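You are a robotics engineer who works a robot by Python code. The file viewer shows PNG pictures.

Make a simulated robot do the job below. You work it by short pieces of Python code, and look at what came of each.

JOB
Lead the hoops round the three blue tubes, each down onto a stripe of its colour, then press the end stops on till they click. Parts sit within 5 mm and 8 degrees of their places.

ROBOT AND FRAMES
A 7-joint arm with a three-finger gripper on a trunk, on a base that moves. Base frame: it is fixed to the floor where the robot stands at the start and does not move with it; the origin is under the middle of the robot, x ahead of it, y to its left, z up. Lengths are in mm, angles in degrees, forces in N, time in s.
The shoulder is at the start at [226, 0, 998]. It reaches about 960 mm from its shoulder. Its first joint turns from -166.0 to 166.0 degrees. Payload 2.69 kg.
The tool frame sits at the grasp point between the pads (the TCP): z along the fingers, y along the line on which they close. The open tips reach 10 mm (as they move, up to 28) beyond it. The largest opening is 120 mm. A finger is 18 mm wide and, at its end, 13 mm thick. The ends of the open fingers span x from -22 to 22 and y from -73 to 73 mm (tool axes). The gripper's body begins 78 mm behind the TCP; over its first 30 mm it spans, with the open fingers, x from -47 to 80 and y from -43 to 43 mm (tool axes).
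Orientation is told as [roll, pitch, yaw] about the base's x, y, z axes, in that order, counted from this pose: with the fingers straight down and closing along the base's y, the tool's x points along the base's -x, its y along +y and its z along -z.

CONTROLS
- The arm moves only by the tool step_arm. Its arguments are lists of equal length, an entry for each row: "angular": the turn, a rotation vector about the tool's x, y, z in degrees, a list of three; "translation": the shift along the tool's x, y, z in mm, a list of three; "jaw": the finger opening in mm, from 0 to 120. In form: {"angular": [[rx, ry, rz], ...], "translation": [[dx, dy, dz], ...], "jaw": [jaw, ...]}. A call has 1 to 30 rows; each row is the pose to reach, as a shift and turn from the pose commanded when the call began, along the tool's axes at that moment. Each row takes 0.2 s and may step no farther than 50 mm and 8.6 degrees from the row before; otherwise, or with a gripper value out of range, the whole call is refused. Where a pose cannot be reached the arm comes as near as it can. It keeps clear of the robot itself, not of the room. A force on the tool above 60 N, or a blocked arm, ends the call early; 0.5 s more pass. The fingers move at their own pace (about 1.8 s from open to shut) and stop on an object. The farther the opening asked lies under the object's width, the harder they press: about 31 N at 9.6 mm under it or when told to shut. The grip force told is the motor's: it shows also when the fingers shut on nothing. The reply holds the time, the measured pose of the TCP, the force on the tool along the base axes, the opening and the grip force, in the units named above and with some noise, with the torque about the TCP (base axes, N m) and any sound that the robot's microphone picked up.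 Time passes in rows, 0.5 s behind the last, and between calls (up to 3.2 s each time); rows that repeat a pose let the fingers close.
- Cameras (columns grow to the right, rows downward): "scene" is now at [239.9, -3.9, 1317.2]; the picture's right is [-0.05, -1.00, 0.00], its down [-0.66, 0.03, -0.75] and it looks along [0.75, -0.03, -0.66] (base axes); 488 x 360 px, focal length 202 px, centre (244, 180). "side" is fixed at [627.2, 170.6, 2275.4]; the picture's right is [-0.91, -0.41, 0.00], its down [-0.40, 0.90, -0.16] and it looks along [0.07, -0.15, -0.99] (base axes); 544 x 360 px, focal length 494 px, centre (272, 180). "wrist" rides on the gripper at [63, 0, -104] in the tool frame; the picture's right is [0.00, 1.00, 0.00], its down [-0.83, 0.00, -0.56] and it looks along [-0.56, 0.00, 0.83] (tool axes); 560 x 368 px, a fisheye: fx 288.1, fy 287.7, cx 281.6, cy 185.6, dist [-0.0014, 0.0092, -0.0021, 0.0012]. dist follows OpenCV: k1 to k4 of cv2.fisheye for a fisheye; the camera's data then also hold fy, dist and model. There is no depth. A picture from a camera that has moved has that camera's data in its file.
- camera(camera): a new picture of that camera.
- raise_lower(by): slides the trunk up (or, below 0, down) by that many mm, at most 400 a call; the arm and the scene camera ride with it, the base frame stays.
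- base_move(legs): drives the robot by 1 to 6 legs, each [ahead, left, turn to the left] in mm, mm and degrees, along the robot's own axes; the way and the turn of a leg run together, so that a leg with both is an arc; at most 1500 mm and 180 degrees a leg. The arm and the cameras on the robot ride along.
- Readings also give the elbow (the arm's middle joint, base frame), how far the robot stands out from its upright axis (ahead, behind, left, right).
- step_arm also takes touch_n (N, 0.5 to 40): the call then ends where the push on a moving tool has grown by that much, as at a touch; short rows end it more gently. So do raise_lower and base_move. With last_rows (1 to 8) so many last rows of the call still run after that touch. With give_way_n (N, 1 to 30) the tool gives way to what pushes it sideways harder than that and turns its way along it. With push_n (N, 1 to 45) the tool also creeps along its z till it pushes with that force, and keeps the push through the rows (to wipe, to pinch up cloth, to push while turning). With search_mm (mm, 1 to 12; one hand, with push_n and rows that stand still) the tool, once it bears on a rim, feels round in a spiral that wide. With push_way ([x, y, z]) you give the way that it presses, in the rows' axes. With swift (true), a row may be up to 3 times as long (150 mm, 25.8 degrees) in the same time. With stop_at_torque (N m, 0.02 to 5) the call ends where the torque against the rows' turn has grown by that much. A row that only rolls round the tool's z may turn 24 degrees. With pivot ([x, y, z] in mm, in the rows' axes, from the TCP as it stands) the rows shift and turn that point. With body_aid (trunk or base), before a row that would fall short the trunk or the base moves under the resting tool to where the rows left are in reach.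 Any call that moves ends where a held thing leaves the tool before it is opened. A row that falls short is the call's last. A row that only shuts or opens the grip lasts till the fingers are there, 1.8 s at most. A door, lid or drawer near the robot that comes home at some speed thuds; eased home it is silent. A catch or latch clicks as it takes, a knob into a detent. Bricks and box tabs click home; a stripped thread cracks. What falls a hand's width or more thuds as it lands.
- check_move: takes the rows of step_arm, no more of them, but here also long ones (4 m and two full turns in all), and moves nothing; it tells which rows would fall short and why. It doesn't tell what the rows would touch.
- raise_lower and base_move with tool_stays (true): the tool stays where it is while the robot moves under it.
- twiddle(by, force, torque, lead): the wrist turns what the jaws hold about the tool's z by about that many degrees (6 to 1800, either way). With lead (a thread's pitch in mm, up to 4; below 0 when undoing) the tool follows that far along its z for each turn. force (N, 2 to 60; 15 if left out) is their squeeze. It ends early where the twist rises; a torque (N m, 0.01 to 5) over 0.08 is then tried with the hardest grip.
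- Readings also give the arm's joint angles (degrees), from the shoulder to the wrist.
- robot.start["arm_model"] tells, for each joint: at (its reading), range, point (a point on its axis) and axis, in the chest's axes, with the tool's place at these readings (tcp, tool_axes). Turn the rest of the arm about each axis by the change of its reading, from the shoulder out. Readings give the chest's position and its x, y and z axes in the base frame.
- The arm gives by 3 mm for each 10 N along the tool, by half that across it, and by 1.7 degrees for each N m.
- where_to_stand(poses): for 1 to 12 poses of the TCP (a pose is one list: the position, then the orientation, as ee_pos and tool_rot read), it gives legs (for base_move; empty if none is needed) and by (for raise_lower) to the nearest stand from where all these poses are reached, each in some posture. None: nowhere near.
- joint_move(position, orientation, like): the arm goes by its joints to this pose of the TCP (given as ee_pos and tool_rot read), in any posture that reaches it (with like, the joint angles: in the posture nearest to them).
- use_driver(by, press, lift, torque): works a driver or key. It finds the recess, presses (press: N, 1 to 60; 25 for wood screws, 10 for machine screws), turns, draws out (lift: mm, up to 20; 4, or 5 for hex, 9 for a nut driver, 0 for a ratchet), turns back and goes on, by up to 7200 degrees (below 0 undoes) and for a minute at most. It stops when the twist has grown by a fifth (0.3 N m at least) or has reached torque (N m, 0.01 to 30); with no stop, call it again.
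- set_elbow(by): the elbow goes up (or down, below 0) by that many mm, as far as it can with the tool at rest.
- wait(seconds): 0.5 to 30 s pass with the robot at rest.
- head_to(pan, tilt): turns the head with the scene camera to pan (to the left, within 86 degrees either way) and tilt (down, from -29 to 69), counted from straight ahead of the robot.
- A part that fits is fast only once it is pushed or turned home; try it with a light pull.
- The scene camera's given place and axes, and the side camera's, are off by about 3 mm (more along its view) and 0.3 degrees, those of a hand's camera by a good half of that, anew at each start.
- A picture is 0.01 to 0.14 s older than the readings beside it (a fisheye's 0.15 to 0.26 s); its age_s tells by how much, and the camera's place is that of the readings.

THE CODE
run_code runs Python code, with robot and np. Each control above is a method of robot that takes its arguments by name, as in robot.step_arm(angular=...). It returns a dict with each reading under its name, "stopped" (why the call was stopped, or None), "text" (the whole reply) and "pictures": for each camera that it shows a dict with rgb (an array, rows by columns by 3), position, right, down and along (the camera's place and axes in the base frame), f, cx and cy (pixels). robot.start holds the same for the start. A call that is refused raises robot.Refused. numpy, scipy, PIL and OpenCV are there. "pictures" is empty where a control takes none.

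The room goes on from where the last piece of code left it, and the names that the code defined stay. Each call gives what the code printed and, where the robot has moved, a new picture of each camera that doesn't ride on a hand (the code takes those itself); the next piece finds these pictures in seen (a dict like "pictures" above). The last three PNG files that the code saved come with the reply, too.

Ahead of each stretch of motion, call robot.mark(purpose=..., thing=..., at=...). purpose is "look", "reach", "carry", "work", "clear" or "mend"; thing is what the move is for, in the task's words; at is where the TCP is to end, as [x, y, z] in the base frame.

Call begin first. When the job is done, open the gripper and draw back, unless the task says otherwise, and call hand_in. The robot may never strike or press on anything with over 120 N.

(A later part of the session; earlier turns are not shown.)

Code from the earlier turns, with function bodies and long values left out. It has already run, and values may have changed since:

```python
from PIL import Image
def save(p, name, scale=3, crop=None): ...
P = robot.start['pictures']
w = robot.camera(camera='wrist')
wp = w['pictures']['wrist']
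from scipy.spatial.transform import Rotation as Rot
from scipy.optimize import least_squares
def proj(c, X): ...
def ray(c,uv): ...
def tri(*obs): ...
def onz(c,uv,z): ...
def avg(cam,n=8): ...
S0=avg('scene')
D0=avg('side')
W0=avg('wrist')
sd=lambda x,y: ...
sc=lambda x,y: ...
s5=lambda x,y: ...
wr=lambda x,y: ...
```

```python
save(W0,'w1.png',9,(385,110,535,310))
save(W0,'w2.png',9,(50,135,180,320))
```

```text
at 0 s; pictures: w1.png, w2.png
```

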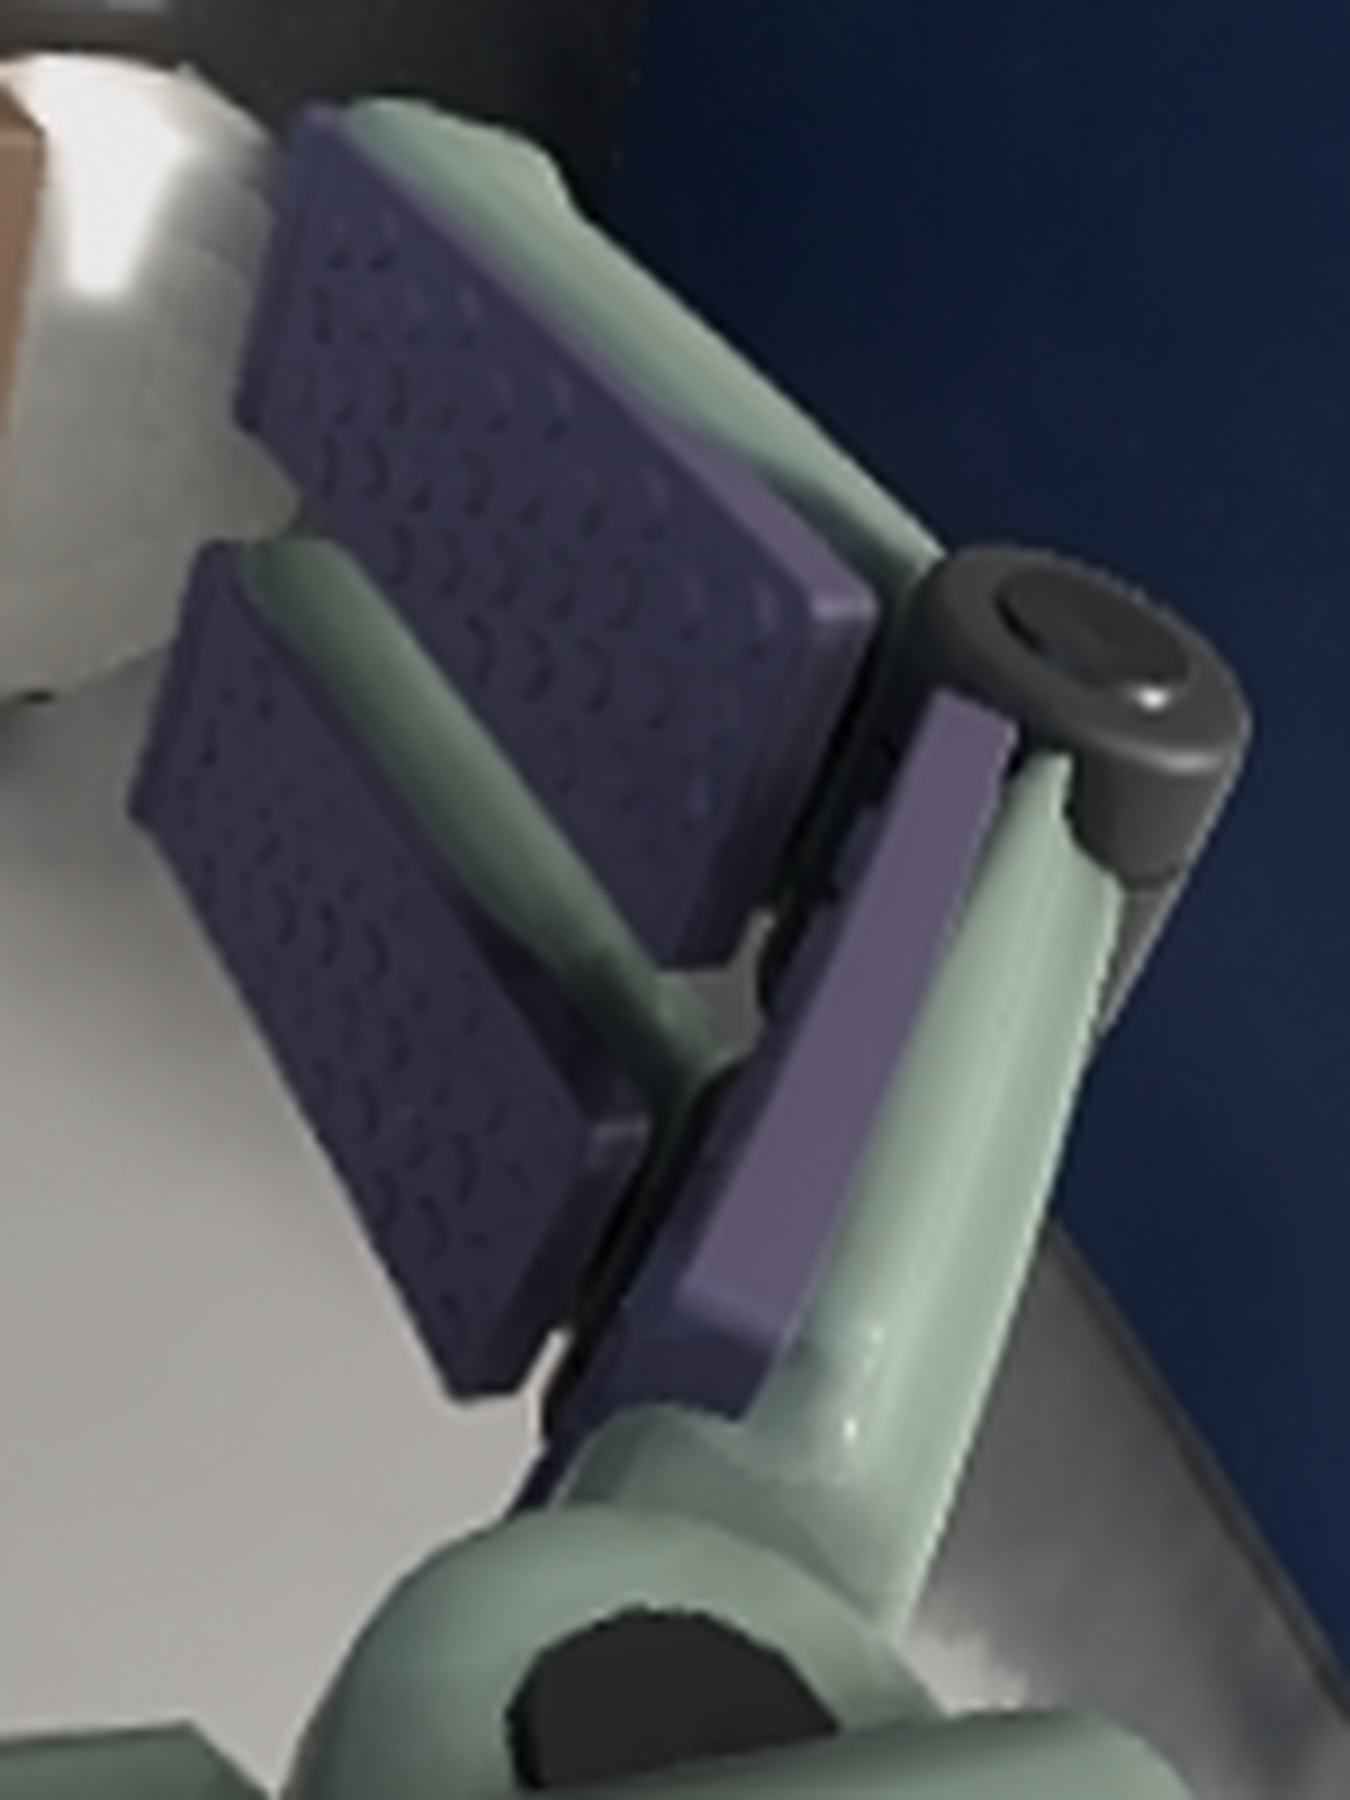

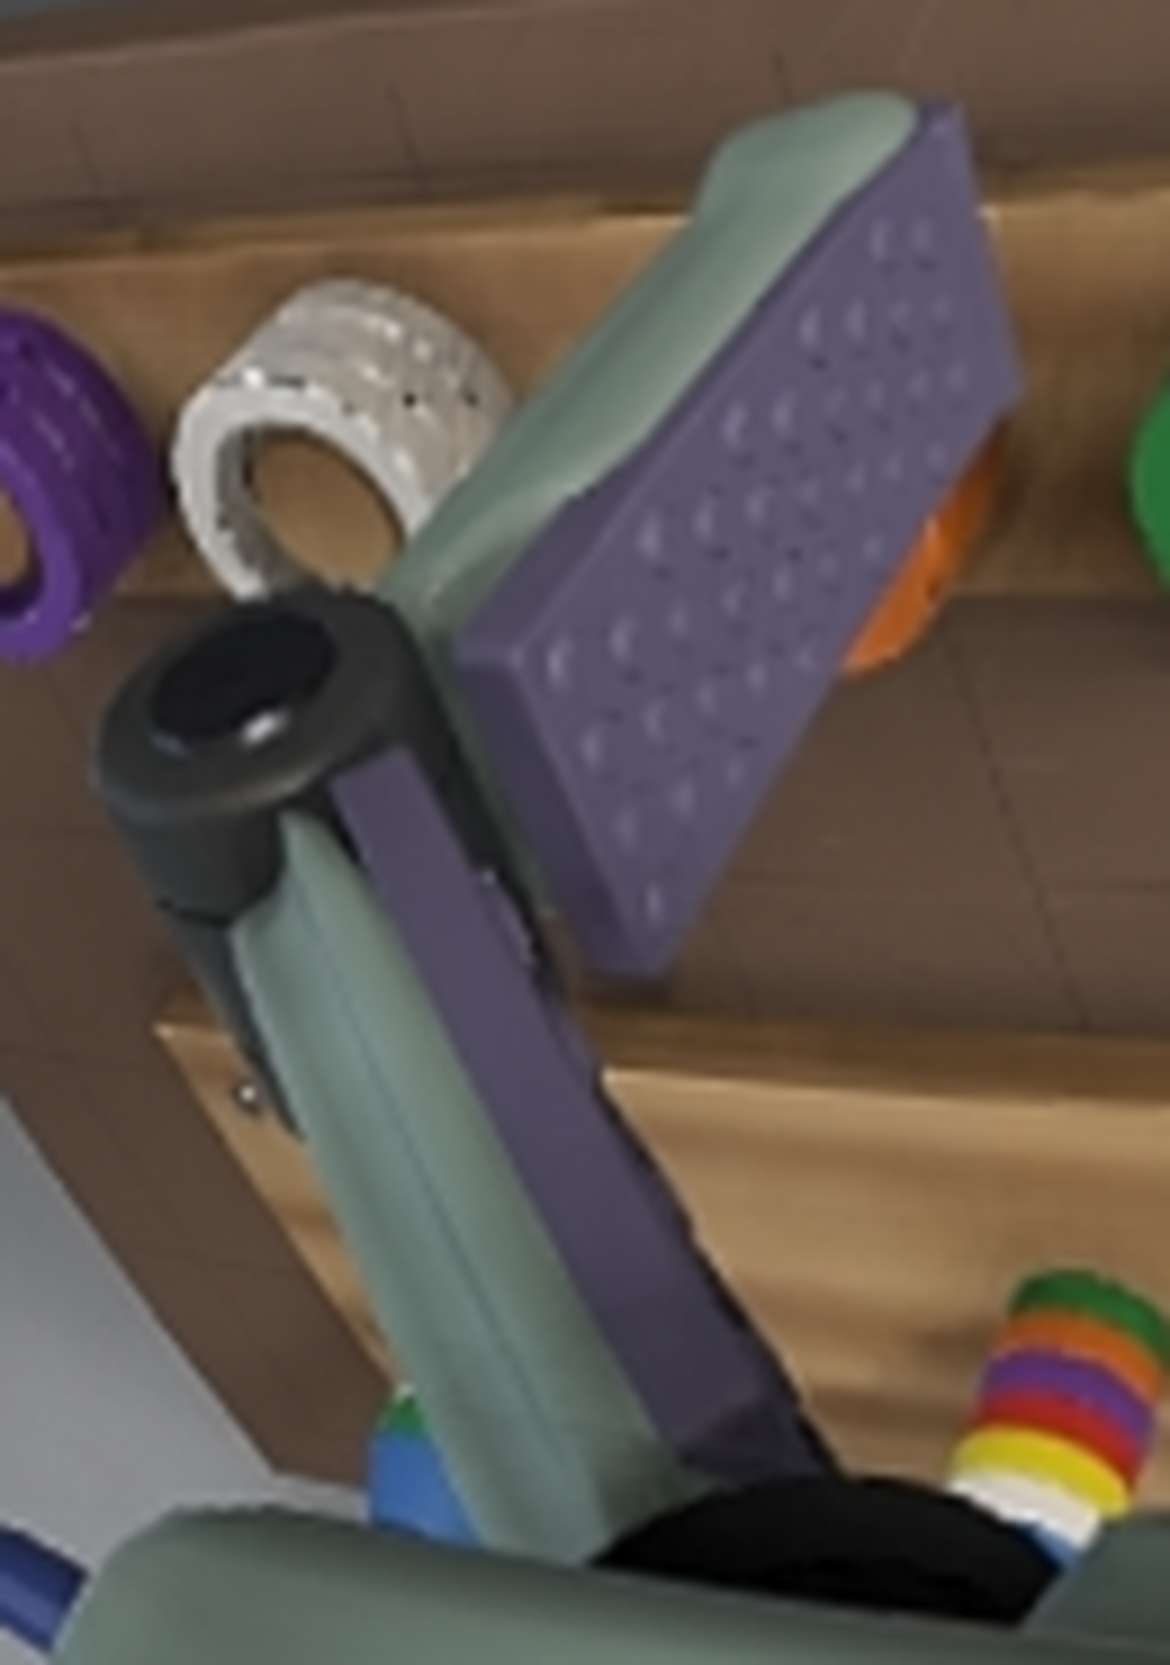

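```python
R0=np.diag([-1.,1,-1])
def rpy2R(rpy): return Rot.from_euler('xyz',rpy,degrees=True).as_matrix()@R0
def R2rpy(R): return Rot.from_matrix(R@R0.T).as_euler('xyz',degrees=True)
st=robot.start
Rt=rpy2R(st['tool_rot']); pt=np.array(st['ee_pos'])
def camtool(c,pt,Rt):
    t=dict(c); t['position']=Rt.T@(c['position']-pt)
    for k in ('right','down','along'): t[k]=Rt.T@c[k]
    return t
WT=camtool(W0,pt,Rt); print({a:b for a,b in WT.items() if a!='rgb'})
def ony(c,uv,y):
    d=ray(c,uv)[0]; return (c['position']+d*(y-c['position'][1])/d[1]).round(1)
for n,(x,y) in dict(a=(300,110),b=(235,415),c=(812,600),d=(665,968),e=(200,545),f=(128,812),g=(595,1135),h=(452,1397)).items():
    print(n,ony(WT,(385+x/9,110+y/9),60))
for n,(x,y) in dict(a=(958,103),b=(1025,392),c=(520,655),d=(655,975)).items():
    print(n,ony(WT,(50+x/9,135+y/9),-60))
```

```text
{'position': array([  62.69833371,    1.00943072, -103.1       ]), 'right': array([ 2.75466478e-03,  1.00000633e+00, -5.00000000e-04]), 'down': array([-0.83090467,  0.0019498 , -0.5564    ]), 'along': array([-0.55640421,  0.00192889,  0.8309    ]), 'f': 288.1, 'cx': 281.6, 'cy': 185.6, 'fy': 287.7, 'dist': array([-0.0014,  0.0092, -0.0021,  0.0012]), 'model': 'fisheye', 'age_s': 0.17}
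a [23.  60.   5.5]
b [ 6.5 60.   5.2]
c [ 23.9  60.  -40.1]
d [  7.9  60.  -40.2]
e [-1.4 60.   5.5]
f [-18.7  60.    5.5]
g [ -0.2  60.  -40.5]
h [-16.3  60.  -39.8]
a [  5.5 -60.   16.5]
b [-13.2 -60.   16.5]
c [  6.7 -60.  -33.7]
d [-10.6 -60.  -34. ]
at 0 s; pictures: none, as the robot has not moved
```

```python
s6=lambda x,y:(125+x/6,55+y/6)
print('L dip1',tri((D0,s6(385,1330)),(S0,s5(240,575))))
print('L dip2',tri((D0,s6(395,1175)),(S0,s5(355,548))))
print('L cone',tri((D0,s6(465,968)),(S0,s5(490,560))))
print('M cone',tri((D0,s6(568,722)),(S0,s5(662,550))))
print('M top',tri((D0,s6(440,580)),(S0,s5(625,150))))
print('R top',tri((D0,s6(798,70)),(S0,s5(1085,295))))
print('R dip',tri((D0,s6(795,325)),(S0,s5(950,372))))
def onx(c,uv,x):
    d=ray(c,uv)[0]; return (c['position']+d*(x-c['position'][0])/d[0]).round(1)
for x in (830,845,860): print(x,'L tip',onx(D0,s6(303,1352),x),'L top',onx(D0,s6(348,1115),x),onx(D0,s6(425,948),x))
AM=st['arm_model']; Q0=np.array(AM['at']); PT=np.array(AM['point']); AX=np.array(AM['axis']); AX/=np.linalg.norm(AX,axis=1,keepdims=True)
QR=np.array(AM['range']); TCP0=np.array(AM['tcp']); TA=np.array(AM['tool_axes']).T
def rotm(a,th):
    K=np.array([[0,-a[2],a[1]],[a[2],0,-a[0]],[-a[1],a[0],0]]); return np.eye(3)+np.sin(th)*K+(1-np.cos(th))*K@K
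def fk(q,chest=np.array([125.1,0,998.3])):
    R=np.eye(3); t=np.array(chest,float); ps=[]; axs=[]
    for i in range(7):
        ps.append(R@PT[i]+t); axs.append(R@AX[i])
        Ri=rotm(AX[i],np.radians(q[i]-Q0[i]))
        t=t+R@(PT[i]-Ri@PT[i]); R=R@Ri
    return R@TCP0+t, R@TA, np.array(ps), np.array(axs)
p,R,ps,axs=fk(np.zeros(7),np.zeros(3))
np.set_printoptions(suppress=True,precision=2,linewidth=160)
print(p,R,ps,axs,sep='\n')
```

```text
L dip1 (array([817.2, 303.5, 891.4]), array([ 0. ,  0.3,  0.3, -0.1]))
L dip2 (array([844.7, 235.3, 890.6]), array([ 0. , -0.9, -1. ,  0.3]))
L cone (array([858.2, 138.1, 868.8]), array([-0.1,  0.4,  0.5, -0.1]))
M cone (array([863.5,  10.4, 869.6]), array([-0.1,  0.2,  0.2, -0. ]))
M top (array([ 885.9,   15.3, 1145.4]), array([-0.7,  1.9,  2.5, -0.5]))
R top (array([ 860.6, -266.3, 1061.6]), array([-0.1,  0.2,  0.2, -0. ]))
R dip (array([ 819.6, -172.3, 1030.7]), array([ 0.3, -0.5, -0.7,  0.1]))
830 L tip [ 830.   314.3 1002.3] L top [ 830.   212.1 1144.1] [ 830.   143.  1146.6]
845 L tip [845.  325.  908.1] L top [ 845.   215.1 1060.5] [ 845.   141.  1063.1]
860 L tip [860.  335.6 814. ] L top [860.  218.2 976.8] [860.  138.9 979.6]
[  99.91    0.03 -955.41]
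[[-1.  0. -0.]
 [ 0.  1.  0.]
 [ 0.  0. -1.]]
[[ 100.      0.    100.  ]
 [ 100.      0.      0.  ]
 [  99.95   -0.01 -107.96]
 [ 135.25    0.04 -360.02]
 [  99.98   -0.02 -475.27]
 [  99.94   -0.   -720.01]
 [  99.93    0.   -790.01]]
[[ 0.  0. -1.]
 [-0. -1.  0.]
 [-0.  0. -1.]
 [ 0. -1. -0.]
 [-0.  0. -1.]
 [-0. -1. -0.]
 [-0.  0. -1.]]
at 0 s; pictures: none, as the robot has not moved
```

```python
def Rx(a): return rotm(np.array([1.,0,0]),np.radians(a))
def Ry(a): return rotm(np.array([0,1.,0]),np.radians(a))
def Rz(a): return rotm(np.array([0,0,1.]),np.radians(a))
def unit(v): v=np.asarray(v,float); return v/np.linalg.norm(v)
EO=35.25; LT=235.4
def zyz(R):
    b=np.degrees(np.arccos(np.clip(R[2,2],-1,1))); a=np.degrees(np.arctan2(R[1,2],R[0,2])); c=np.degrees(np.arctan2(R[2,1],-R[2,0]))
    wrap=lambda x:(x+180)%360-180
    return [np.array([-a,-b,-c]), wrap(np.array([-a+180,b,-c+180]))]
def ik(p,R,sw,S):
    # sw: swivel, 0 elbow down, 90 elbow to the right, 180 up
    W=p-LT*R[:,2]-S; d=np.linalg.norm(W); L=np.hypot(360,EO)
    if d>2*L-1: return []
    q4=np.degrees(2*np.arccos(d/2/L)+2*np.arctan2(EO,360)*SG)
    E=np.array([EO,0,-360.]); w=E+Ry(-q4)@np.array([-EO,0,-360.])
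    u=unit(w); v=np.array([0,-1.,0]); e=np.cross(u,v)
    if e@E<0: e=-e; 
    A=np.stack([u,e,np.cross(u,e)],1)
    U=unit(W); dn=unit(np.array([0,0,-1.])+U*U[2]); rt=np.cross(dn,U)
    Ee=np.cos(np.radians(sw))*dn+np.sin(np.radians(sw))*rt
    Ru=np.stack([U,Ee,np.cross(U,Ee)],1)@A.T
    out=[]
    for a in zyz(Ru):
        for b in zyz((Ru@Ry(-q4)).T@R@R0.T):
            out.append(np.r_[a,q4,b])
    return out
for SG in (1,-1):
    s=ik(np.array([700,100,1000.]),rpy2R([0,-75,0]),60,np.array([225.1,0,998.3]))
    print(SG,[fk(q)[0] for q in s][:1], fk(s[0])[2][3])
```

```text
1 [array([ 700.12,  100.01, 1000.06])] [ 492.97 -204.44  866.72]
-1 [array([ 812.63,  145.48, 1028.53])] [ 535.04 -156.64  897.01]
at 0 s; pictures: none, as the robot has not moved
```

```python
SG=1
def Rtool(psi,al,camdown=True,yaw=0):
    R=Ry(-(90-al))@R0
    if not camdown: R=R@Rz(180)
    return Rz(yaw)@Rx(psi)@R
keys=[('yel',[635,293,800],0),('org',[635,20,800],0),('pur',[635,-160,800],0),
('Ltip',[805,315,1100],0),('L90',[820,270,890],-90),('L180',[835,218,950],-170),('L90b',[840,180,1050],-90),('Lend',[848,138,810],0),
('Mtip',[870,190,1200],0),('M110',[870,100,1110],-110),('M50',[855,-20,950],50),
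('Rtip',[810,-165,1170],0),('R120',[830,-220,1050],-120),('R80',[850,-190,930],80),('Rend',[855,-120,810],0)]
def marg(q): return np.min(np.minimum(q-QR[:,0],QR[:,1]-q))
for bx in (0,-120):
  for cd in (True,False):
    print('base',bx,'camdown',cd)
    for n,p,psi in keys:
        row=''
        for sw in (-90,-60,-30,0,30,60,90,120):
            s=ik(np.array(p,float),Rtool(psi,15,cd),sw,np.array([225.1+bx,0,998.3]))
            row+='%5.0f'%max([marg(q) for q in s]+[-99])
        s=ik(np.array(p,float),Rtool(psi,15,cd),60,np.array([225.1+bx,0,998.3]))
        print('%6s'%n,row,s[2].round() if s else '')
```

```text
base 0 camdown True
   yel    18   18   18   18   15    0   -5    3 [  16.   55. -100.  129.  -24. -115.   80.]
   org    -7   -7   -7   -7   -7   -7   -7   -7 [  91.   58. -126.  154.  -23.  -73.   69.]
   pur     1    1    1    1    1    1    1    1 [ 130.   56. -114.  146.   20.  -36.   31.]
  Ltip    22   43   42   25   13   10   17   -1 [   2.   80.  -56.  104.    6. -105.   57.]
   L90    42   45   45   45   30   14    6    9 [  10.   59.  -81.  102.  -32. -101.  -15.]
  L180    34   34   29   34   34   34   23   16 [ 28.  58. -85. 113. -41. -79. -93.]
  L90b    13   35   35   35   26   15   12    6 [  18.   70.  -67.  112.  -18. -100.  -29.]
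  Lend    30   30   30   30   30   30   30   19 [ 44.  56. -90. 117. -10. -74.  70.]
  Mtip    15   34   33   21   16   20   15   -7 [ 16.  90. -49.  97.  22. -95.  49.]
  M110     7   26   34   34   34   25   24    3 [ 29.  73. -63. 113. -13. -90. -51.]
   M50    24   24   24   24   24   24   24    0 [ 68.  63. -76. 123.  23. -50.  95.]
  Rtip    18   12    7   13   27   34   18   -6 [ 71.  86. -48. 113.  57. -69.  36.]
  R120    22   -5   18   26   26   26   26    7 [ 80.  66. -72. 121.   2. -49. -59.]
   R80    13   19   32   38   38   38   -0   14 [ 86.  62. -78. 109.  61. -22.  85.]
  Rend    31   31   31   31   31   31   31   19 [ 79.  56. -90. 116.  10. -44.  49.]
base 0 camdown False
   yel    18   18   18   18   15    0   -5    3 [  16.   55. -100.  129.  -24. -115. -100.]
   org    -7   -7   -7   -7   -7   -7   -7   -7 [  91.   58. -126.  154.  -23.  -73. -111.]
   pur     1    1    1    1    1    1    1    1 [ 130.   56. -114.  146.   20.  -36. -149.]
  Ltip    22   43   41   24   13   10   17   -1 [   2.   80.  -56.  104.    6. -105. -123.]
   L90    42   45   45   45   30   14    0    9 [  10.   59.  -81.  102.  -32. -101.  165.]
  L180    34   34   34   34   34   34   23   16 [ 28.  58. -85. 113. -41. -79.  87.]
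  L90b    30   35   35   35   26   15   -4    6 [  18.   70.  -67.  112.  -18. -100.  151.]
  Lend    30   30    5    9   30   30   30   19 [  44.   56.  -90.  117.  -10.  -74. -110.]
  Mtip    15   34   27    8   16   20   15   -7 [  16.   90.  -49.   97.   22.  -95. -131.]
  M110    28   34   34   34   34   25   18    3 [ 29.  73. -63. 113. -13. -90. 129.]
   M50    24    4    6   24   24   24   24    9 [ 68.  63. -76. 123.  23. -50. -85.]
  Rtip    18   12    7    8   27   34   18   -6 [  71.   86.  -48.  113.   57.  -69. -144.]
  R120    26   26   26   26   26   26   17    0 [ 80.  66. -72. 121.   2. -49. 121.]
   R80     6    8   25   38   38   38   38   14 [ 86.  62. -78. 109.  61. -22. -95.]
  Rend    31   31   31    7    7   31   31   19 [  79.   56.  -90.  116.   10.  -44. -131.]
base -120 camdown True
   yel    31   31   31   31   30   19   15   20 [ 19.  55. -91. 116. -18. -96.  77.]
   org    11   11   11   11   11   11   11   11 [  76.   55. -105.  136.  -11.  -67.   65.]
   pur    17   17   17   17   17   17   17   17 [ 102.   55. -100.  130.   14.  -40.   42.]
  Ltip    22   40   51   38   30   29   22    2 [  1.  84. -57.  82.   8. -86.  56.]
   L90    34   47   68   60   44   32   26   24 [  4.  63. -73.  79. -29. -83. -10.]
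  L180    42   58   34   50   58   51   40   22 [ 19.  61. -76.  89. -40. -64. -86.]
  L90b    30   50   58   55   41   32   30   10 [ 14.  74. -64.  89. -15. -83. -25.]
  Lend    43   54   54   54   54   54   43   23 [ 32.  59. -79.  93.  -6. -60.  67.]
  Mtip    14   30   41   38   36   30   14   -3 [ 11.  94. -52.  71.  23. -76.  45.]
  M110     4   36   59   59   50   42   27    7 [ 22.  77. -61.  88. -13. -73. -46.]
   M50    35   46   48   49   49   49   35   -0 [ 52.  67. -70.  98.  27. -40.  90.]
  Rtip    17   30   26   29   39   36   17   -4 [ 57.  88. -52.  91.  52. -61.  29.]
  R120    25   -3   17   48   49   49   32   10 [ 63.  69. -68.  98.  -3. -42. -57.]
   R80    32   36   46   60   62   58   25   19 [ 66.  66. -71.  85.  73. -18.  71.]
  Rend    43   55   55   55   55   55   43   23 [ 59.  59. -78.  92.  13. -37.  47.]
base -120 camdown False
   yel    31   31   31   30   30   19   15   20 [  19.   55.  -91.  116.  -18.  -96. -103.]
   org    11   11   11   -5   11   11   11   11 [  76.   55. -105.  136.  -11.  -67. -115.]
   pur    17   17   17   14   11   17   17   17 [ 102.   55. -100.  130.   14.  -40. -138.]
  Ltip    22   40   35   17   28   29   22    2 [   1.   84.  -57.   82.    8.  -86. -124.]
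   L90    42   61   68   51   33   13   -0   19 [  4.  63. -73.  79. -29. -83. 170.]
  L180    42   58   58   58   58   51   40   22 [ 19.  61. -76.  89. -40. -64.  94.]
  L90b    30   50   58   53   36   17   -4    9 [ 14.  74. -64.  89. -15. -83. 155.]
  Lend    43   37    4    8   34   54   43   23 [  32.   59.  -79.   93.   -6.  -60. -113.]
  Mtip    14   30   23    3   19   30   14   -3 [  11.   94.  -52.   71.   23.  -76. -135.]
  M110    27   47   59   59   50   38   17    2 [ 22.  77. -61.  88. -13. -73. 134.]
   M50    28    4    4   28   49   49   35   13 [ 52.  67. -70.  98.  27. -40. -90.]
  Rtip    17   30   19    2   21   36   17   -4 [  57.   88.  -52.   91.   52.  -61. -151.]
  R120    32   49   49   49   49   49   16   -0 [ 63.  69. -68.  98.  -3. -42. 123.]
   R80     6    5   22   37   49   58   38   19 [  66.   66.  -71.   85.   73.  -18. -109.]
  Rend    43   55   33    6    6   39   43   23 [  59.   59.  -78.   92.   13.  -37. -133.]
at 0 s; pictures: none, as the robot has not moved
```

```python
ch=np.array([125.1-150,0,998.3]); S=ch+[100,0,0]
for tgt,sw in (([560,150,900],60),([560,200,920],70),([580,110,900],60),([560,200,900],45)):
    q1=ik(np.array(tgt,float),Rtool(0,15),sw,S)[2]
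    path=np.array([fk(Q0+(q1-Q0)*t,ch)[0] for t in np.linspace(0,1,11)])
    a,b=path[0],path[-1]; u=unit(b-a)
    dev=[np.linalg.norm(p-(a+u*np.clip((p-a)@u,0,np.linalg.norm(b-a)))) for p in path]
    print(tgt,q1.round(),max(dev)); print(path.round().T)
print(R2rpy(Rtool(0,15)))
```

```text
[560, 150, 900] [  42.   59.  -87.  142.   -6. -101.   66.] 228.56647505322073
[[ 356.  311.  276.  265.  287.  340.  414.  490.  548.  574.  560.]
 [ 217.  279.  334.  375.  397.  398.  377.  336.  281.  217.  150.]
 [1000.  985. 1003. 1047. 1099. 1139. 1152. 1129. 1070.  988.  900.]]
[560, 200, 920] [  31.   70.  -85.  138.    0. -108.   76.] 267.9236991805409
[[ 356.  305.  264.  248.  268.  321.  396.  476.  539.  569.  560.]
 [ 217.  287.  347.  393.  421.  430.  418.  387.  338.  274.  200.]
 [1000.  990. 1015. 1063. 1118. 1159. 1171. 1145. 1084. 1003.  920.]]
[580, 110, 900] [ 51.  59. -87. 142.  -3. -93.  65.] 211.2593505980493
[[ 356.  315.  283.  277.  302.  357.  431.  507.  566.  593.  580.]
 [ 217.  273.  322.  360.  380.  377.  352.  306.  245.  178.  110.]
 [1000.  984. 1001. 1042. 1091. 1131. 1144. 1123. 1068.  988.  900.]]
[560, 200, 900] [  29.   46.  -78.  137.  -18. -102.   54.] 257.7569393690432
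[[ 356.  311.  275.  263.  285.  340.  414.  492.  552.  577.  560.]
 [ 217.  288.  349.  391.  411.  407.  384.  346.  299.  249.  200.]
 [1000.  989. 1015. 1068. 1128. 1173. 1188. 1161. 1095. 1001.  900.]]
[  0. -75.   0.]
at 0 s; pictures: none, as the robot has not moved
```

```python
for tgt,sw,al in (([560,170,1000],60,25),([580,170,1000],75,25),([580,130,1000],75,25),([580,200,1000],75,25),([590,170,1020],85,28)):
    q1=ik(np.array(tgt,float),Rtool(0,al),sw,S)[2]
    path=np.array([fk(Q0+(q1-Q0)*t,ch)[0] for t in np.linspace(0,1,11)])
    a,b=path[0],path[-1]; u=unit(b-a)
    dev=[np.linalg.norm(p-(a+u*np.clip((p-a)@u,0,np.linalg.norm(b-a)))) for p in path]
    print(tgt,q1.round(),max(dev)); print(path.round().T)
r=robot.check_move(angular=[[0,0,0]],translation=[[0,0,0]],jaw=[120]); print(r['text'])
print(robot.where_to_stand(poses=[[635,20,800,0,-75,0],[870,190,1200,0,-75,0],[635,293,800,0,-75,0]])['text'])
```

```text
[560, 170, 1000] [  26.   71.  -61.  136.   20. -117.   63.] 331.1072889035653
[[ 356.  293.  243.  225.  250.  314.  401.  488.  553.  578.  560.]
 [ 217.  291.  349.  385.  400.  394.  372.  337.  291.  235.  170.]
 [1000. 1008. 1059. 1137. 1217. 1274. 1290. 1258. 1185. 1091. 1000.]]
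[580, 170, 1000] [  33.   84.  -69.  133.   31. -108.   76.] 316.0596424897151
[[ 356.  295.  248.  231.  255.  317.  403.  491.  559.  590.  580.]
 [ 217.  284.  340.  381.  404.  410.  397.  365.  315.  248.  170.]
 [1000. 1006. 1049. 1117. 1188. 1240. 1256. 1228. 1164. 1080. 1000.]]
[580, 130, 1000] [  40.   83.  -68.  136.   33. -104.   74.] 300.2692673567515
[[ 356.  297.  250.  235.  259.  321.  406.  494.  561.  592.  580.]
 [ 217.  279.  330.  368.  390.  392.  374.  337.  281.  211.  130.]
 [1000. 1005. 1047. 1112. 1182. 1234. 1251. 1226. 1163. 1081. 1000.]]
[580, 200, 1000] [  27.   84.  -69.  130.   29. -110.   77.] 327.18914052703076
[[ 356.  295.  246.  229.  253.  315.  402.  490.  558.  590.  580.]
 [ 217.  288.  346.  389.  415.  424.  414.  386.  339.  276.  200.]
 [1000. 1007. 1052. 1121. 1193. 1245. 1259. 1230. 1164. 1080. 1000.]]
[590, 170, 1020] [  35.   95.  -69.  129.   43. -101.   81.] 322.3688121259674
[[ 356.  295.  246.  229.  253.  316.  403.  492.  563.  597.  590.]
 [ 217.  280.  334.  376.  405.  417.  409.  379.  327.  255.  170.]
 [1000. 1009. 1052. 1119. 1189. 1241. 1257. 1232. 1171. 1093. 1020.]]
every row is in reach
legs: [[-75.0, 75.0, 0.0]]
by: 0.0
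at 0 s; pictures: scene, side
```

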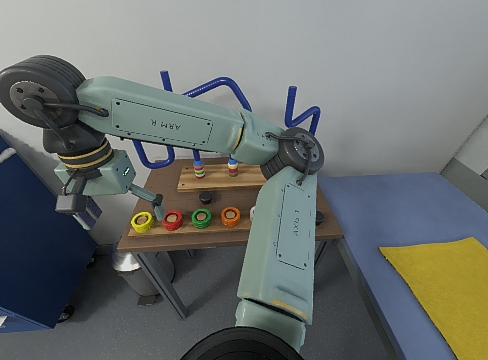

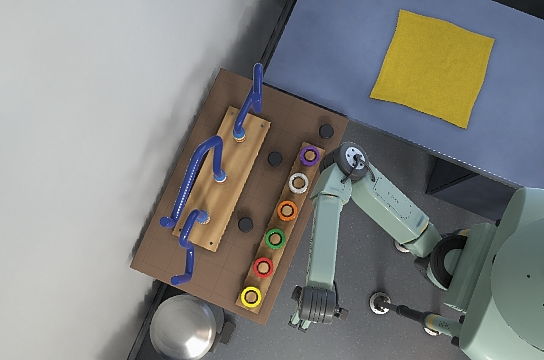

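```python
LOG=[]
def show(r):
    global last
    last=r
    print('t',r['time'],'pos',r['ee_pos'],'rot',r['tool_rot'],'F',r['contact_force'],'M',r['moment'],'gap',r['finger_gap'],'gf',r['gripper_force'],'\n   q',r['joint angles'],'elb',r['elbow'],'stop',r['stopped'])
robot.mark(purpose='reach',thing='red hoop',at=[357,217,1000])
r=robot.base_move(legs=[[-150,0,0]]); print(r['text']); last=r
S1=avg('scene',4); W1=avg('wrist',4); r1=r
save(W1,'w.png',2)
```

```text
time: 1.6
ee_pos: [360.0, 217.3, 1001.0]
tool_rot: [0.0, 0.0, 0.1]
contact_force: [0.0, -0.9, 0.0]
moment: [0.0, 0.04, -0.01]
finger_gap: 119.8
gripper_force: 0.0
joint angles: [22.8, 101.1, -57.1, 118.9, -62.7, 111.9, -75.2]
elbow: [414.1, -107.2, 1084.7]
trunk travel left (down, up): [-575.0, 38.0]
robot x, y, heading: [-148.9, 1.7, 0.1]
stands out: [629.0, 306.0, 306.0, 306.0]
chest position: [-20.7, 0.2, 998.4]
chest axes: [[1.0, 0.0, 0.0003], [0.0, 1.0, 0.0], [-0.0003, 0.0, 1.0]]
head pan, tilt: [-2.6, 41.4]
at 2 s; pictures: scene, side, w.png
```

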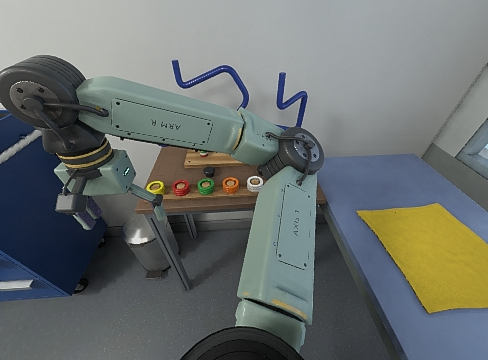

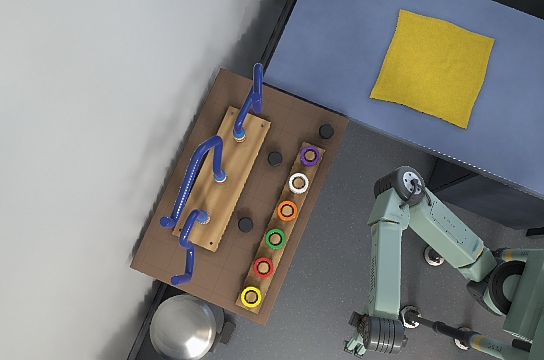

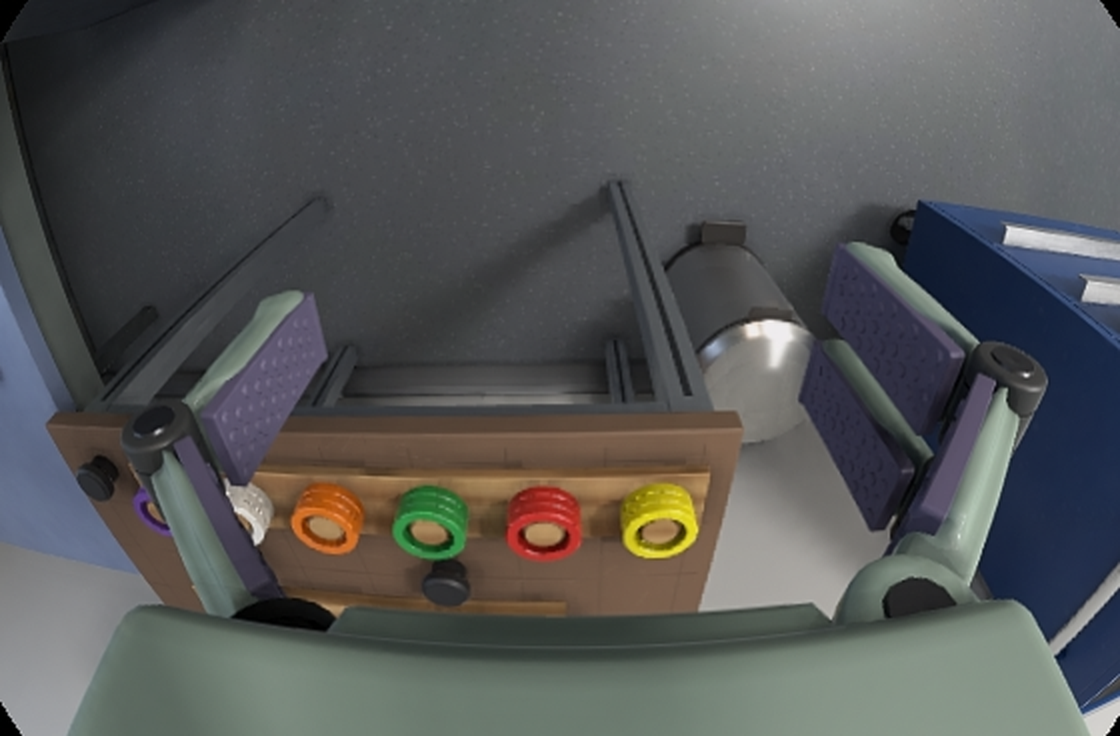

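```python
D1=avg('side',6)
ch=np.array(last['chest position']); S=ch+[100,0,0]
tgt=np.array([570,150,975.]); Rg=Rtool(0,22)
q1=ik(tgt,Rg,60,S)[2]; print(q1)
robot.mark(purpose='reach',thing='red hoop',at=tgt.tolist())
try:
    r=robot.joint_move(position=tgt.tolist(),orientation=R2rpy(Rg).tolist(),like=q1.tolist()); print(r['text']); last=r
except robot.Refused as e: print('refused',e)
```

```text
[  32.86   67.21  -66.87  139.11   14.77 -111.15   62.84]
refused it found no way there; nothing moved
at 2 s; pictures: scene, side
```

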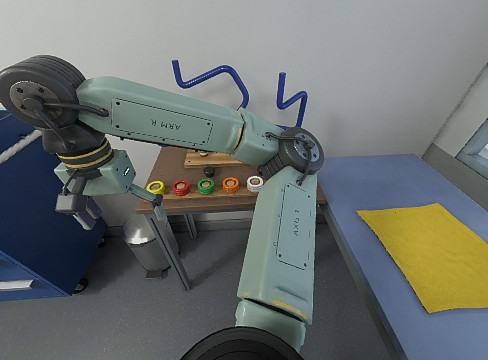

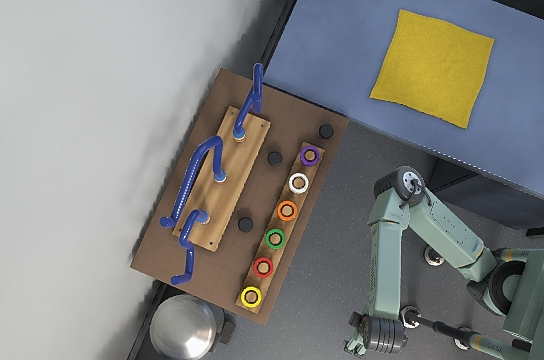

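```python
from scipy.optimize import minimize
qa=np.array(last['joint angles'])
def seg(qa,qb,n=9): return np.array([fk(qa+(qb-qa)*t,ch)[0] for t in np.linspace(0,1,n)])
def devi(path):
    a,b=path[0],path[-1]; L=np.linalg.norm(b-a); u=(b-a)/L
    return max(np.linalg.norm(p-(a+u*np.clip((p-a)@u,0,L))) for p in path)
def cost(x):
    q=np.r_[x[:5],-20,x[5]]
    A=seg(qa,q); B=seg(q,q1)
    L=np.linalg.norm(np.diff(A,axis=0),axis=1).sum()+np.linalg.norm(np.diff(B,axis=0),axis=1).sum()
    return L+0.02*(np.sum((q-qa)**2)+np.sum((q1-q)**2))+np.sum(np.maximum(0,10-np.minimum(q-QR[:,0],QR[:,1]-q))**2)*10+10*max(0,A[-1,2]-1060)
x0=((qa+q1)/2)[[0,1,2,3,4,6]]
res=minimize(cost,x0,method='Powell'); qm=np.r_[res.x[:5],-20,res.x[5]]
print(qm); A=seg(qa,qm);B=seg(qm,q1); print(A.round().T,devi(A)); print(B.round().T,devi(B)); pm,Rm,pp,_=fk(qm,ch); print(Rm,pp)
```

```text
[ 65.21  68.15 -94.17 137.03 -23.57 -20.    -6.18]
[[ 360.  339.  323.  322.  341.  380.  435.  494.  547.]
 [ 217.  246.  275.  301.  318.  320.  302.  264.  209.]
 [1001.  969.  959.  967.  987. 1008. 1021. 1016.  990.]] 103.9047132903877
[[ 547.  570.  588.  601.  608.  608.  602.  589.  570.]
 [ 209.  203.  195.  187.  179.  172.  165.  158.  150.]
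 [ 990. 1010. 1021. 1025. 1023. 1015. 1003.  989.  975.]] 62.88190039103584
[[ 0.74  0.25  0.62]
 [-0.66  0.11  0.74]
 [ 0.11 -0.96  0.24]] [[  79.3     0.2  1098.4 ]
 [  79.3     0.2   998.4 ]
 [ 121.3   -90.76  958.18]
 [ 250.97 -287.49  861.93]
 [ 320.83 -190.5   877.39]
 [ 400.3    34.25  932.79]
 [ 443.96   86.23  949.89]]
at 2 s; pictures: none, as the robot has not moved
```

```python
robot.mark(purpose='reach',thing='red hoop',at=tgt.tolist())
try:
    r=robot.joint_move(position=pm.tolist(),orientation=R2rpy(Rm).tolist(),like=qm.tolist()); show(r)
    Sm=avg('scene',3); Wm=avg('wrist',3); rm=r
    if r['joint angles'][5]<0 and not r['stopped']:
        r=robot.joint_move(position=tgt.tolist(),orientation=R2rpy(Rg).tolist(),like=q1.tolist()); show(r)
        S2=avg('scene',6); W2=avg('wrist',6); r2=r
        save(W2,'w.png',3); save(S2,'s.png',6,(110,40,350,220))
except robot.Refused as e: print('refused',e)
```

```text
refused it found no way there; nothing moved
at 2 s; pictures: scene, side
```

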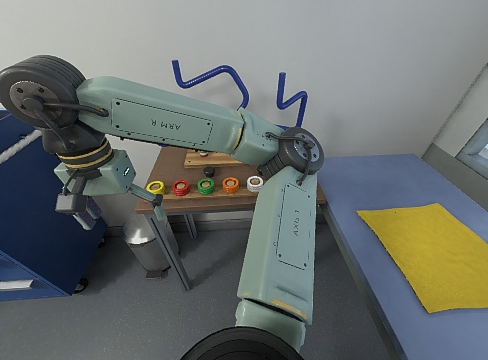

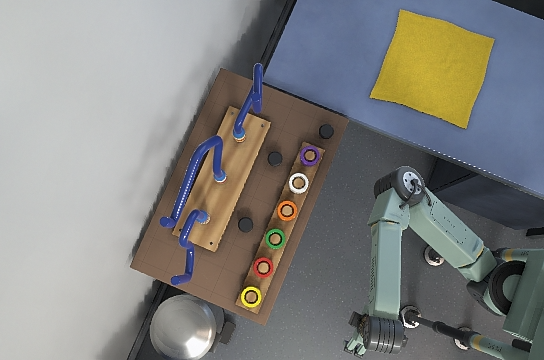

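```python
def cur():
    return np.array(last['ee_pos'],float), rpy2R(last['tool_rot'])
def rows(poses,p0=None,Rc=None):
    if p0 is None: p0,Rc=cur()
    ang=[Rot.from_matrix(Rc.T@R).as_rotvec(degrees=True).tolist() for p,R in poses]
    tr=[(Rc.T@(np.asarray(p)-p0)).tolist() for p,R in poses]
    return ang,tr
def chk(poses,jaw=80):
    a,t=rows(poses); r=robot.check_move(angular=a,translation=t,jaw=[jaw]*len(a)); print(r['text']); return r
r=chk([(pm,Rm)]); print(r.keys())
r=chk([(tgt,Rg)])
r=chk([(pm,Rm),(tgt,Rg)])
r=chk([fk(qa+(qm-qa)*t,ch)[:2] for t in np.linspace(0,1,16)[1:]]+[fk(qm+(q1-qm)*t,ch)[:2] for t in np.linspace(0,1,12)[1:]])
```

```text
would fall short: row 1 (row 1: joint 4 at its end (1 is at the shoulder); short by 88.0 mm and 75.0 degrees; another posture of the arm reaches the last pose; with body_aid the robot looks for a place from which the rows are in reach)
dict_keys(['stopped', 'text', 'would fall short', 'pictures'])
every row is in reach
would fall short: row 1, 2 (row 1: joint 4 at its end (1 is at the shoulder); short by 88.0 mm and 75.0 degrees; another posture of the arm reaches the last pose; with body_aid the robot looks for a place from which the rows are in reach)
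would fall short: row 14, 15, 16, 17, 18, 19, 20, 21, 22, 23 (row 14: joint 4, 5 at its end (1 is at the shoulder); short by 7.0 mm and 58.0 degrees; another posture of the arm reaches the last pose; with body_aid the robot looks for a place from which the rows are in reach)
at 2 s; pictures: scene, side
```

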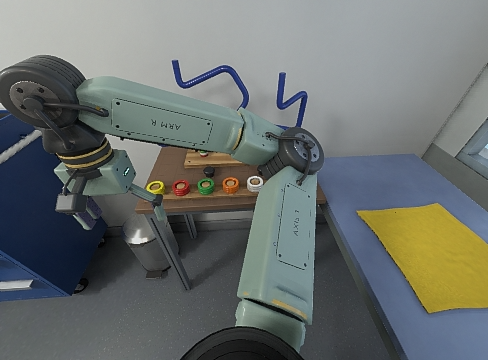

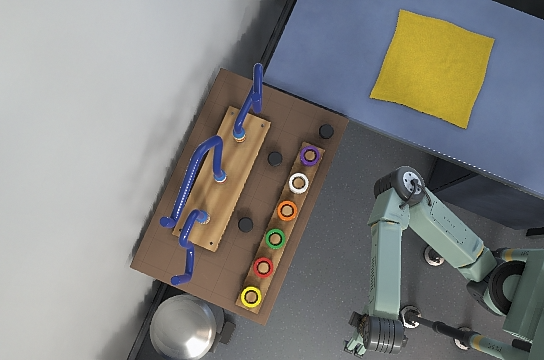

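```python
def cost(x,q6=-20):
    q=np.r_[x[:5],q6,x[5]]
    A=seg(qa,q); B=seg(q,q1)
    L=np.linalg.norm(np.diff(A,axis=0),axis=1).sum()+np.linalg.norm(np.diff(B,axis=0),axis=1).sum()
    return L+0.02*(np.sum((q-qa)**2)+np.sum((q1-q)**2))+np.sum(np.maximum(0,20-np.minimum(q-QR[:,0],QR[:,1]-q))**2)*10+10*max(0,A[-1,2]-1100)+10*max(0,min(A[0,2],A[-1,2])-A[:,2].min()-8)
res=minimize(cost,x0,method='Powell'); qm=np.r_[res.x[:5],-20,res.x[5]]
print(qm); A=seg(qa,qm);B=seg(qm,q1); print(A.round().T,devi(A)); print(B.round().T,devi(B)); pm,Rm,pp,_=fk(qm,ch); print(Rm,pp, R2rpy(Rm))
```

```text
[ 57.89  65.31 -92.41 127.21 -28.58 -20.    -6.18]
[[ 360.  343.  335.  343.  371.  420.  482.  548.  605.]
 [ 217.  253.  288.  318.  337.  339.  320.  280.  223.]
 [1001.  972.  965.  975.  994. 1012. 1019. 1007.  973.]] 121.70309447103652
[[ 605.  620.  630.  635.  634.  627.  614.  595.  570.]
 [ 223.  214.  205.  195.  186.  177.  169.  160.  150.]
 [ 973.  998. 1013. 1019. 1018. 1011. 1001.  988.  975.]] 61.99701988874831
[[ 0.7   0.28  0.66]
 [-0.7   0.08  0.71]
 [ 0.14 -0.96  0.25]] [[  79.3     0.2  1098.4 ]
 [  79.3     0.2   998.4 ]
 [ 131.43  -82.87  953.26]
 [ 282.72 -257.53  846.56]
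 [ 357.3  -163.77  859.68]
 [ 448.95   56.55  914.06]
 [ 495.26  106.03  931.59]] [-104.66    8.18  134.77]
at 2 s; pictures: none, as the robot has not moved
```

```python
robot.mark(purpose='reach',thing='red hoop',at=tgt.tolist())
try:
    r=robot.joint_move(position=pm.tolist(),orientation=R2rpy(Rm).tolist(),like=qm.tolist()); show(r)
    Sm=avg('scene',3); Wm=avg('wrist',3); rm=r
except robot.Refused as e: print('refused',e)
```

```text
refused it found no way there; nothing moved
at 2 s; pictures: scene, side
```

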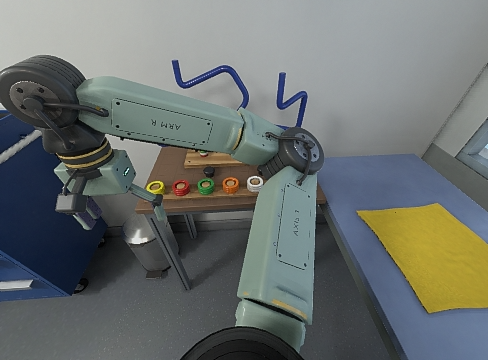

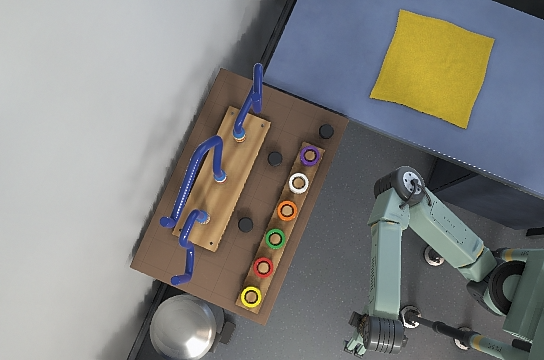

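```python
cands=[[52,80,-78,125,-35,-25,-20],[48,88,-70,124,-45,-25,-40],[45,95,-65,122,-50,-25,-55],[38,98,-62,120,-58,-25,-70]]
robot.mark(purpose='reach',thing='red hoop',at=tgt.tolist())
for qm in cands:
    qm=np.array(qm,float); A=seg(qa,qm); pm,Rm,pp,_=fk(qm,ch); print(qm,pm,devi(A),A[:,2].min(),A[:,1].max())
    try:
        r=robot.joint_move(position=pm.tolist(),orientation=R2rpy(Rm).tolist(),like=qm.tolist()); show(r)
        Sm=avg('scene',3); Wm=avg('wrist',3); rm=r; save(Wm,'w.png',2); break
    except robot.Refused as e: print('refused',e)
```

```text
[ 52.  80. -78. 125. -35. -25. -20.] [ 606.4   214.98 1148.39] 147.98866026861353 987.8065746720428 355.36139812183876
refused it found no way there; nothing moved
[ 48.  88. -70. 124. -45. -25. -40.] [ 550.3   241.21 1254.71] 149.8586677016717 995.9143353208328 368.94766983079944
refused it found no way there; nothing moved
[ 45.  95. -65. 122. -50. -25. -55.] [ 504.15  265.66 1321.11] 148.80000480113992 1000.6196011910465 380.8067209502158
refused it found no way there; nothing moved
[ 38.  98. -62. 120. -58. -25. -70.] [ 446.87  307.97 1360.66] 147.76476896699657 1000.6196011910465 404.0253737489973
t 5.8 pos [445.7, 307.4, 1361.8] rot [139.0, 23.2, 16.4] F [-0.1, -0.4, 0.2] M [0.01, -0.03, -0.01] gap 119.8 gf 0.1 
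   q [46.9, 117.7, -71.5, 120.1, -61.1, -43.5, -51.1] elb [318.9, -207.0, 1173.9] stop None
at 6 s; pictures: scene, side, w.png
```

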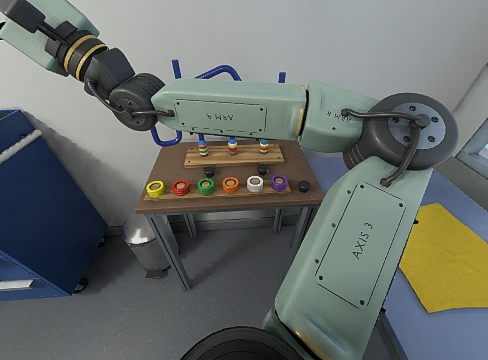

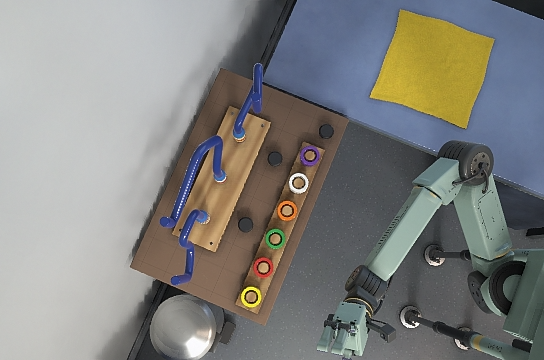

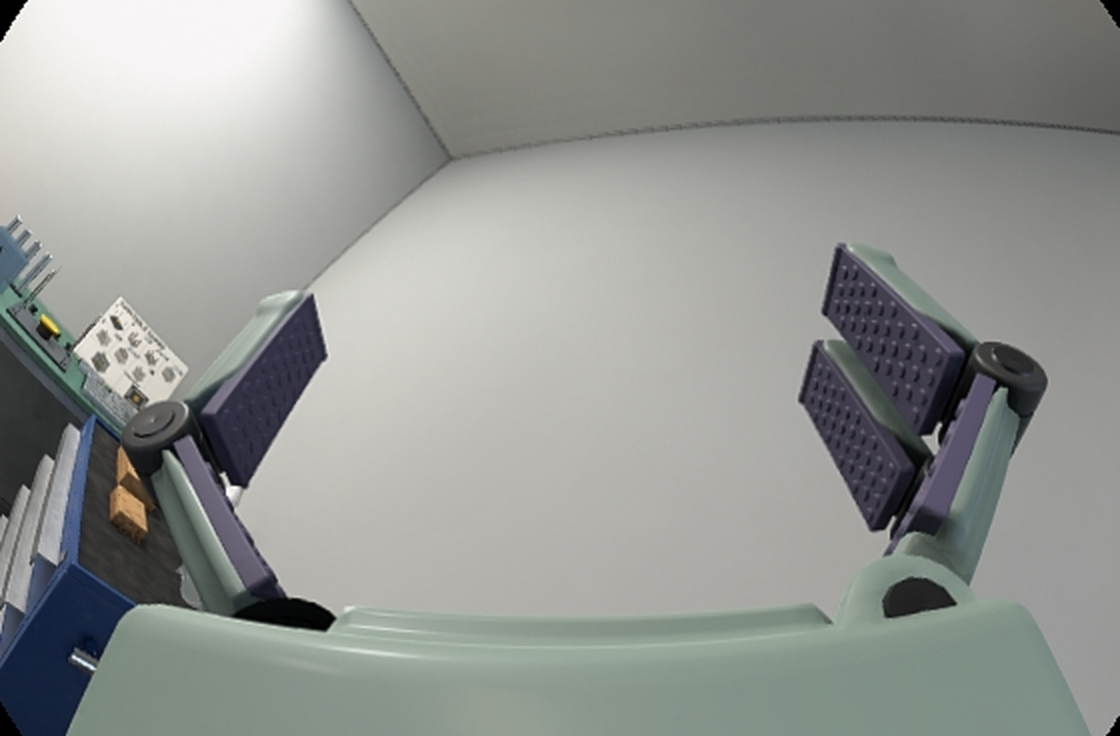

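```python
from scipy.spatial.transform import Slerp
def interp(p0,Ra,p1,Rb,smm=40,sdeg=7.5,ease=True,nmin=1):
    d=np.linalg.norm(np.array(p1)-p0); a=np.degrees(Rot.from_matrix(Ra.T@Rb).magnitude())
    n=max(nmin,int(np.ceil(max(d/smm,a/sdeg))))
    ts=np.linspace(0,1,n+1)[1:]
    sl=Slerp([0,1],Rot.from_matrix([Ra,Rb]))
    return [(p0+(np.array(p1)-p0)*t, sl(t).as_matrix()) for t in ts]
def swivel(q):
    p,R,pp,_=fk(q,ch); U=unit(pp[5]-pp[1]); dn=unit(np.array([0,0,-1.])+U*U[2]); rt=np.cross(dn,U); e=pp[3]-pp[1]
    return np.degrees(np.arctan2(e@rt,e@dn))
qa=np.array(last['joint angles']); print(swivel(qa),swivel(Q0),swivel(qm))
p0,Rc=cur()
poses=interp(p0,Rc,tgt,Rg); print(len(poses))
for i,(p,R) in enumerate(poses):
    print([ik(p,R,sw,S)[2].round() for sw in (118,80)])
r=chk(poses)
save(Sm,'s.png',8,(130,120,330,220))
```

```text
107.34277320887058 82.70675770211808 82.6874899547456
22
[array([ 54., 127., -75., 121., -65., -47., -44.]), array([ 41.,  96., -60., 121., -59., -17., -73.])]
[array([ 58., 127., -74., 121., -71., -42., -42.]), array([ 44.,  96., -60., 121., -64., -11., -71.])]
[array([ 61., 127., -73., 122., -77., -38., -41.]), array([ 47.,  96., -60., 122., -74.,  -5., -63.])]
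[array([ 64., 127., -73., 122., -83., -34., -39.]), array([  50.,   96.,  -59.,  122., -167.,   -2.,   26.])]
[array([ 67., 127., -72., 122., -90., -29., -36.]), array([ 52.,  97., -59., 122., 130.,  -6.,  87.])]
[array([ 69., 127., -71., 122., -98., -25., -33.]), array([ 54.,  97., -58., 122., 120., -11.,  93.])]
[array([  71.,  127.,  -70.,  123., -106.,  -21.,  -28.]), array([ 55.,  97., -57., 123., 114., -17.,  95.])]
[array([  73.,  127.,  -69.,  123., -118.,  -17.,  -22.]), array([ 56.,  97., -57., 123., 109., -22.,  96.])]
[array([  74.,  127.,  -68.,  124., -133.,  -13.,  -11.]), array([ 57.,  98., -56., 124., 104., -27.,  97.])]
[array([  75.,  127.,  -66.,  125., -157.,  -10.,    9.]), array([ 58.,  98., -55., 125.,  99., -32.,  97.])]
[array([ 76., 127., -66., 126., 165.,  -9.,  42.]), array([ 58.,  97., -55., 126.,  94., -38.,  98.])]
[array([ 75., 127., -65., 127., 129., -11.,  74.]), array([ 57.,  97., -55., 127.,  89., -44.,  98.])]
[array([ 75., 126., -64., 129., 106., -16.,  92.]), array([ 56.,  97., -55., 129.,  84., -50.,  98.])]
[array([ 74., 126., -64., 130.,  92., -21., 101.]), array([ 55.,  96., -55., 130.,  79., -56.,  97.])]
[array([ 72., 126., -65., 132.,  83., -28., 106.]), array([ 54.,  95., -55., 132.,  74., -62.,  97.])]
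[array([ 69., 125., -66., 133.,  75., -35., 109.]), array([ 52.,  94., -57., 133.,  68., -69.,  96.])]
[array([ 66., 125., -67., 135.,  69., -43., 111.]), array([ 50.,  93., -58., 135.,  63., -75.,  94.])]
[array([ 63., 124., -70., 136.,  63., -51., 111.]), array([ 47.,  92., -60., 136.,  57., -82.,  92.])]
[array([ 59., 123., -73., 138.,  58., -59., 112.]), array([ 45.,  90., -63., 138.,  50., -88.,  90.])]
[array([ 54., 122., -77., 139.,  53., -67., 111.]), array([ 43.,  89., -67., 139.,  43., -94.,  88.])]
[array([ 49., 121., -82., 139.,  48., -75., 111.]), array([  41.,   87.,  -71.,  139.,   36., -100.,   85.])]
[array([ 44., 120., -88., 139.,  43., -83., 110.]), array([  39.,   85.,  -75.,  139.,   27., -104.,   81.])]
every row is in reach
at 6 s; pictures: scene, side, s.png
```

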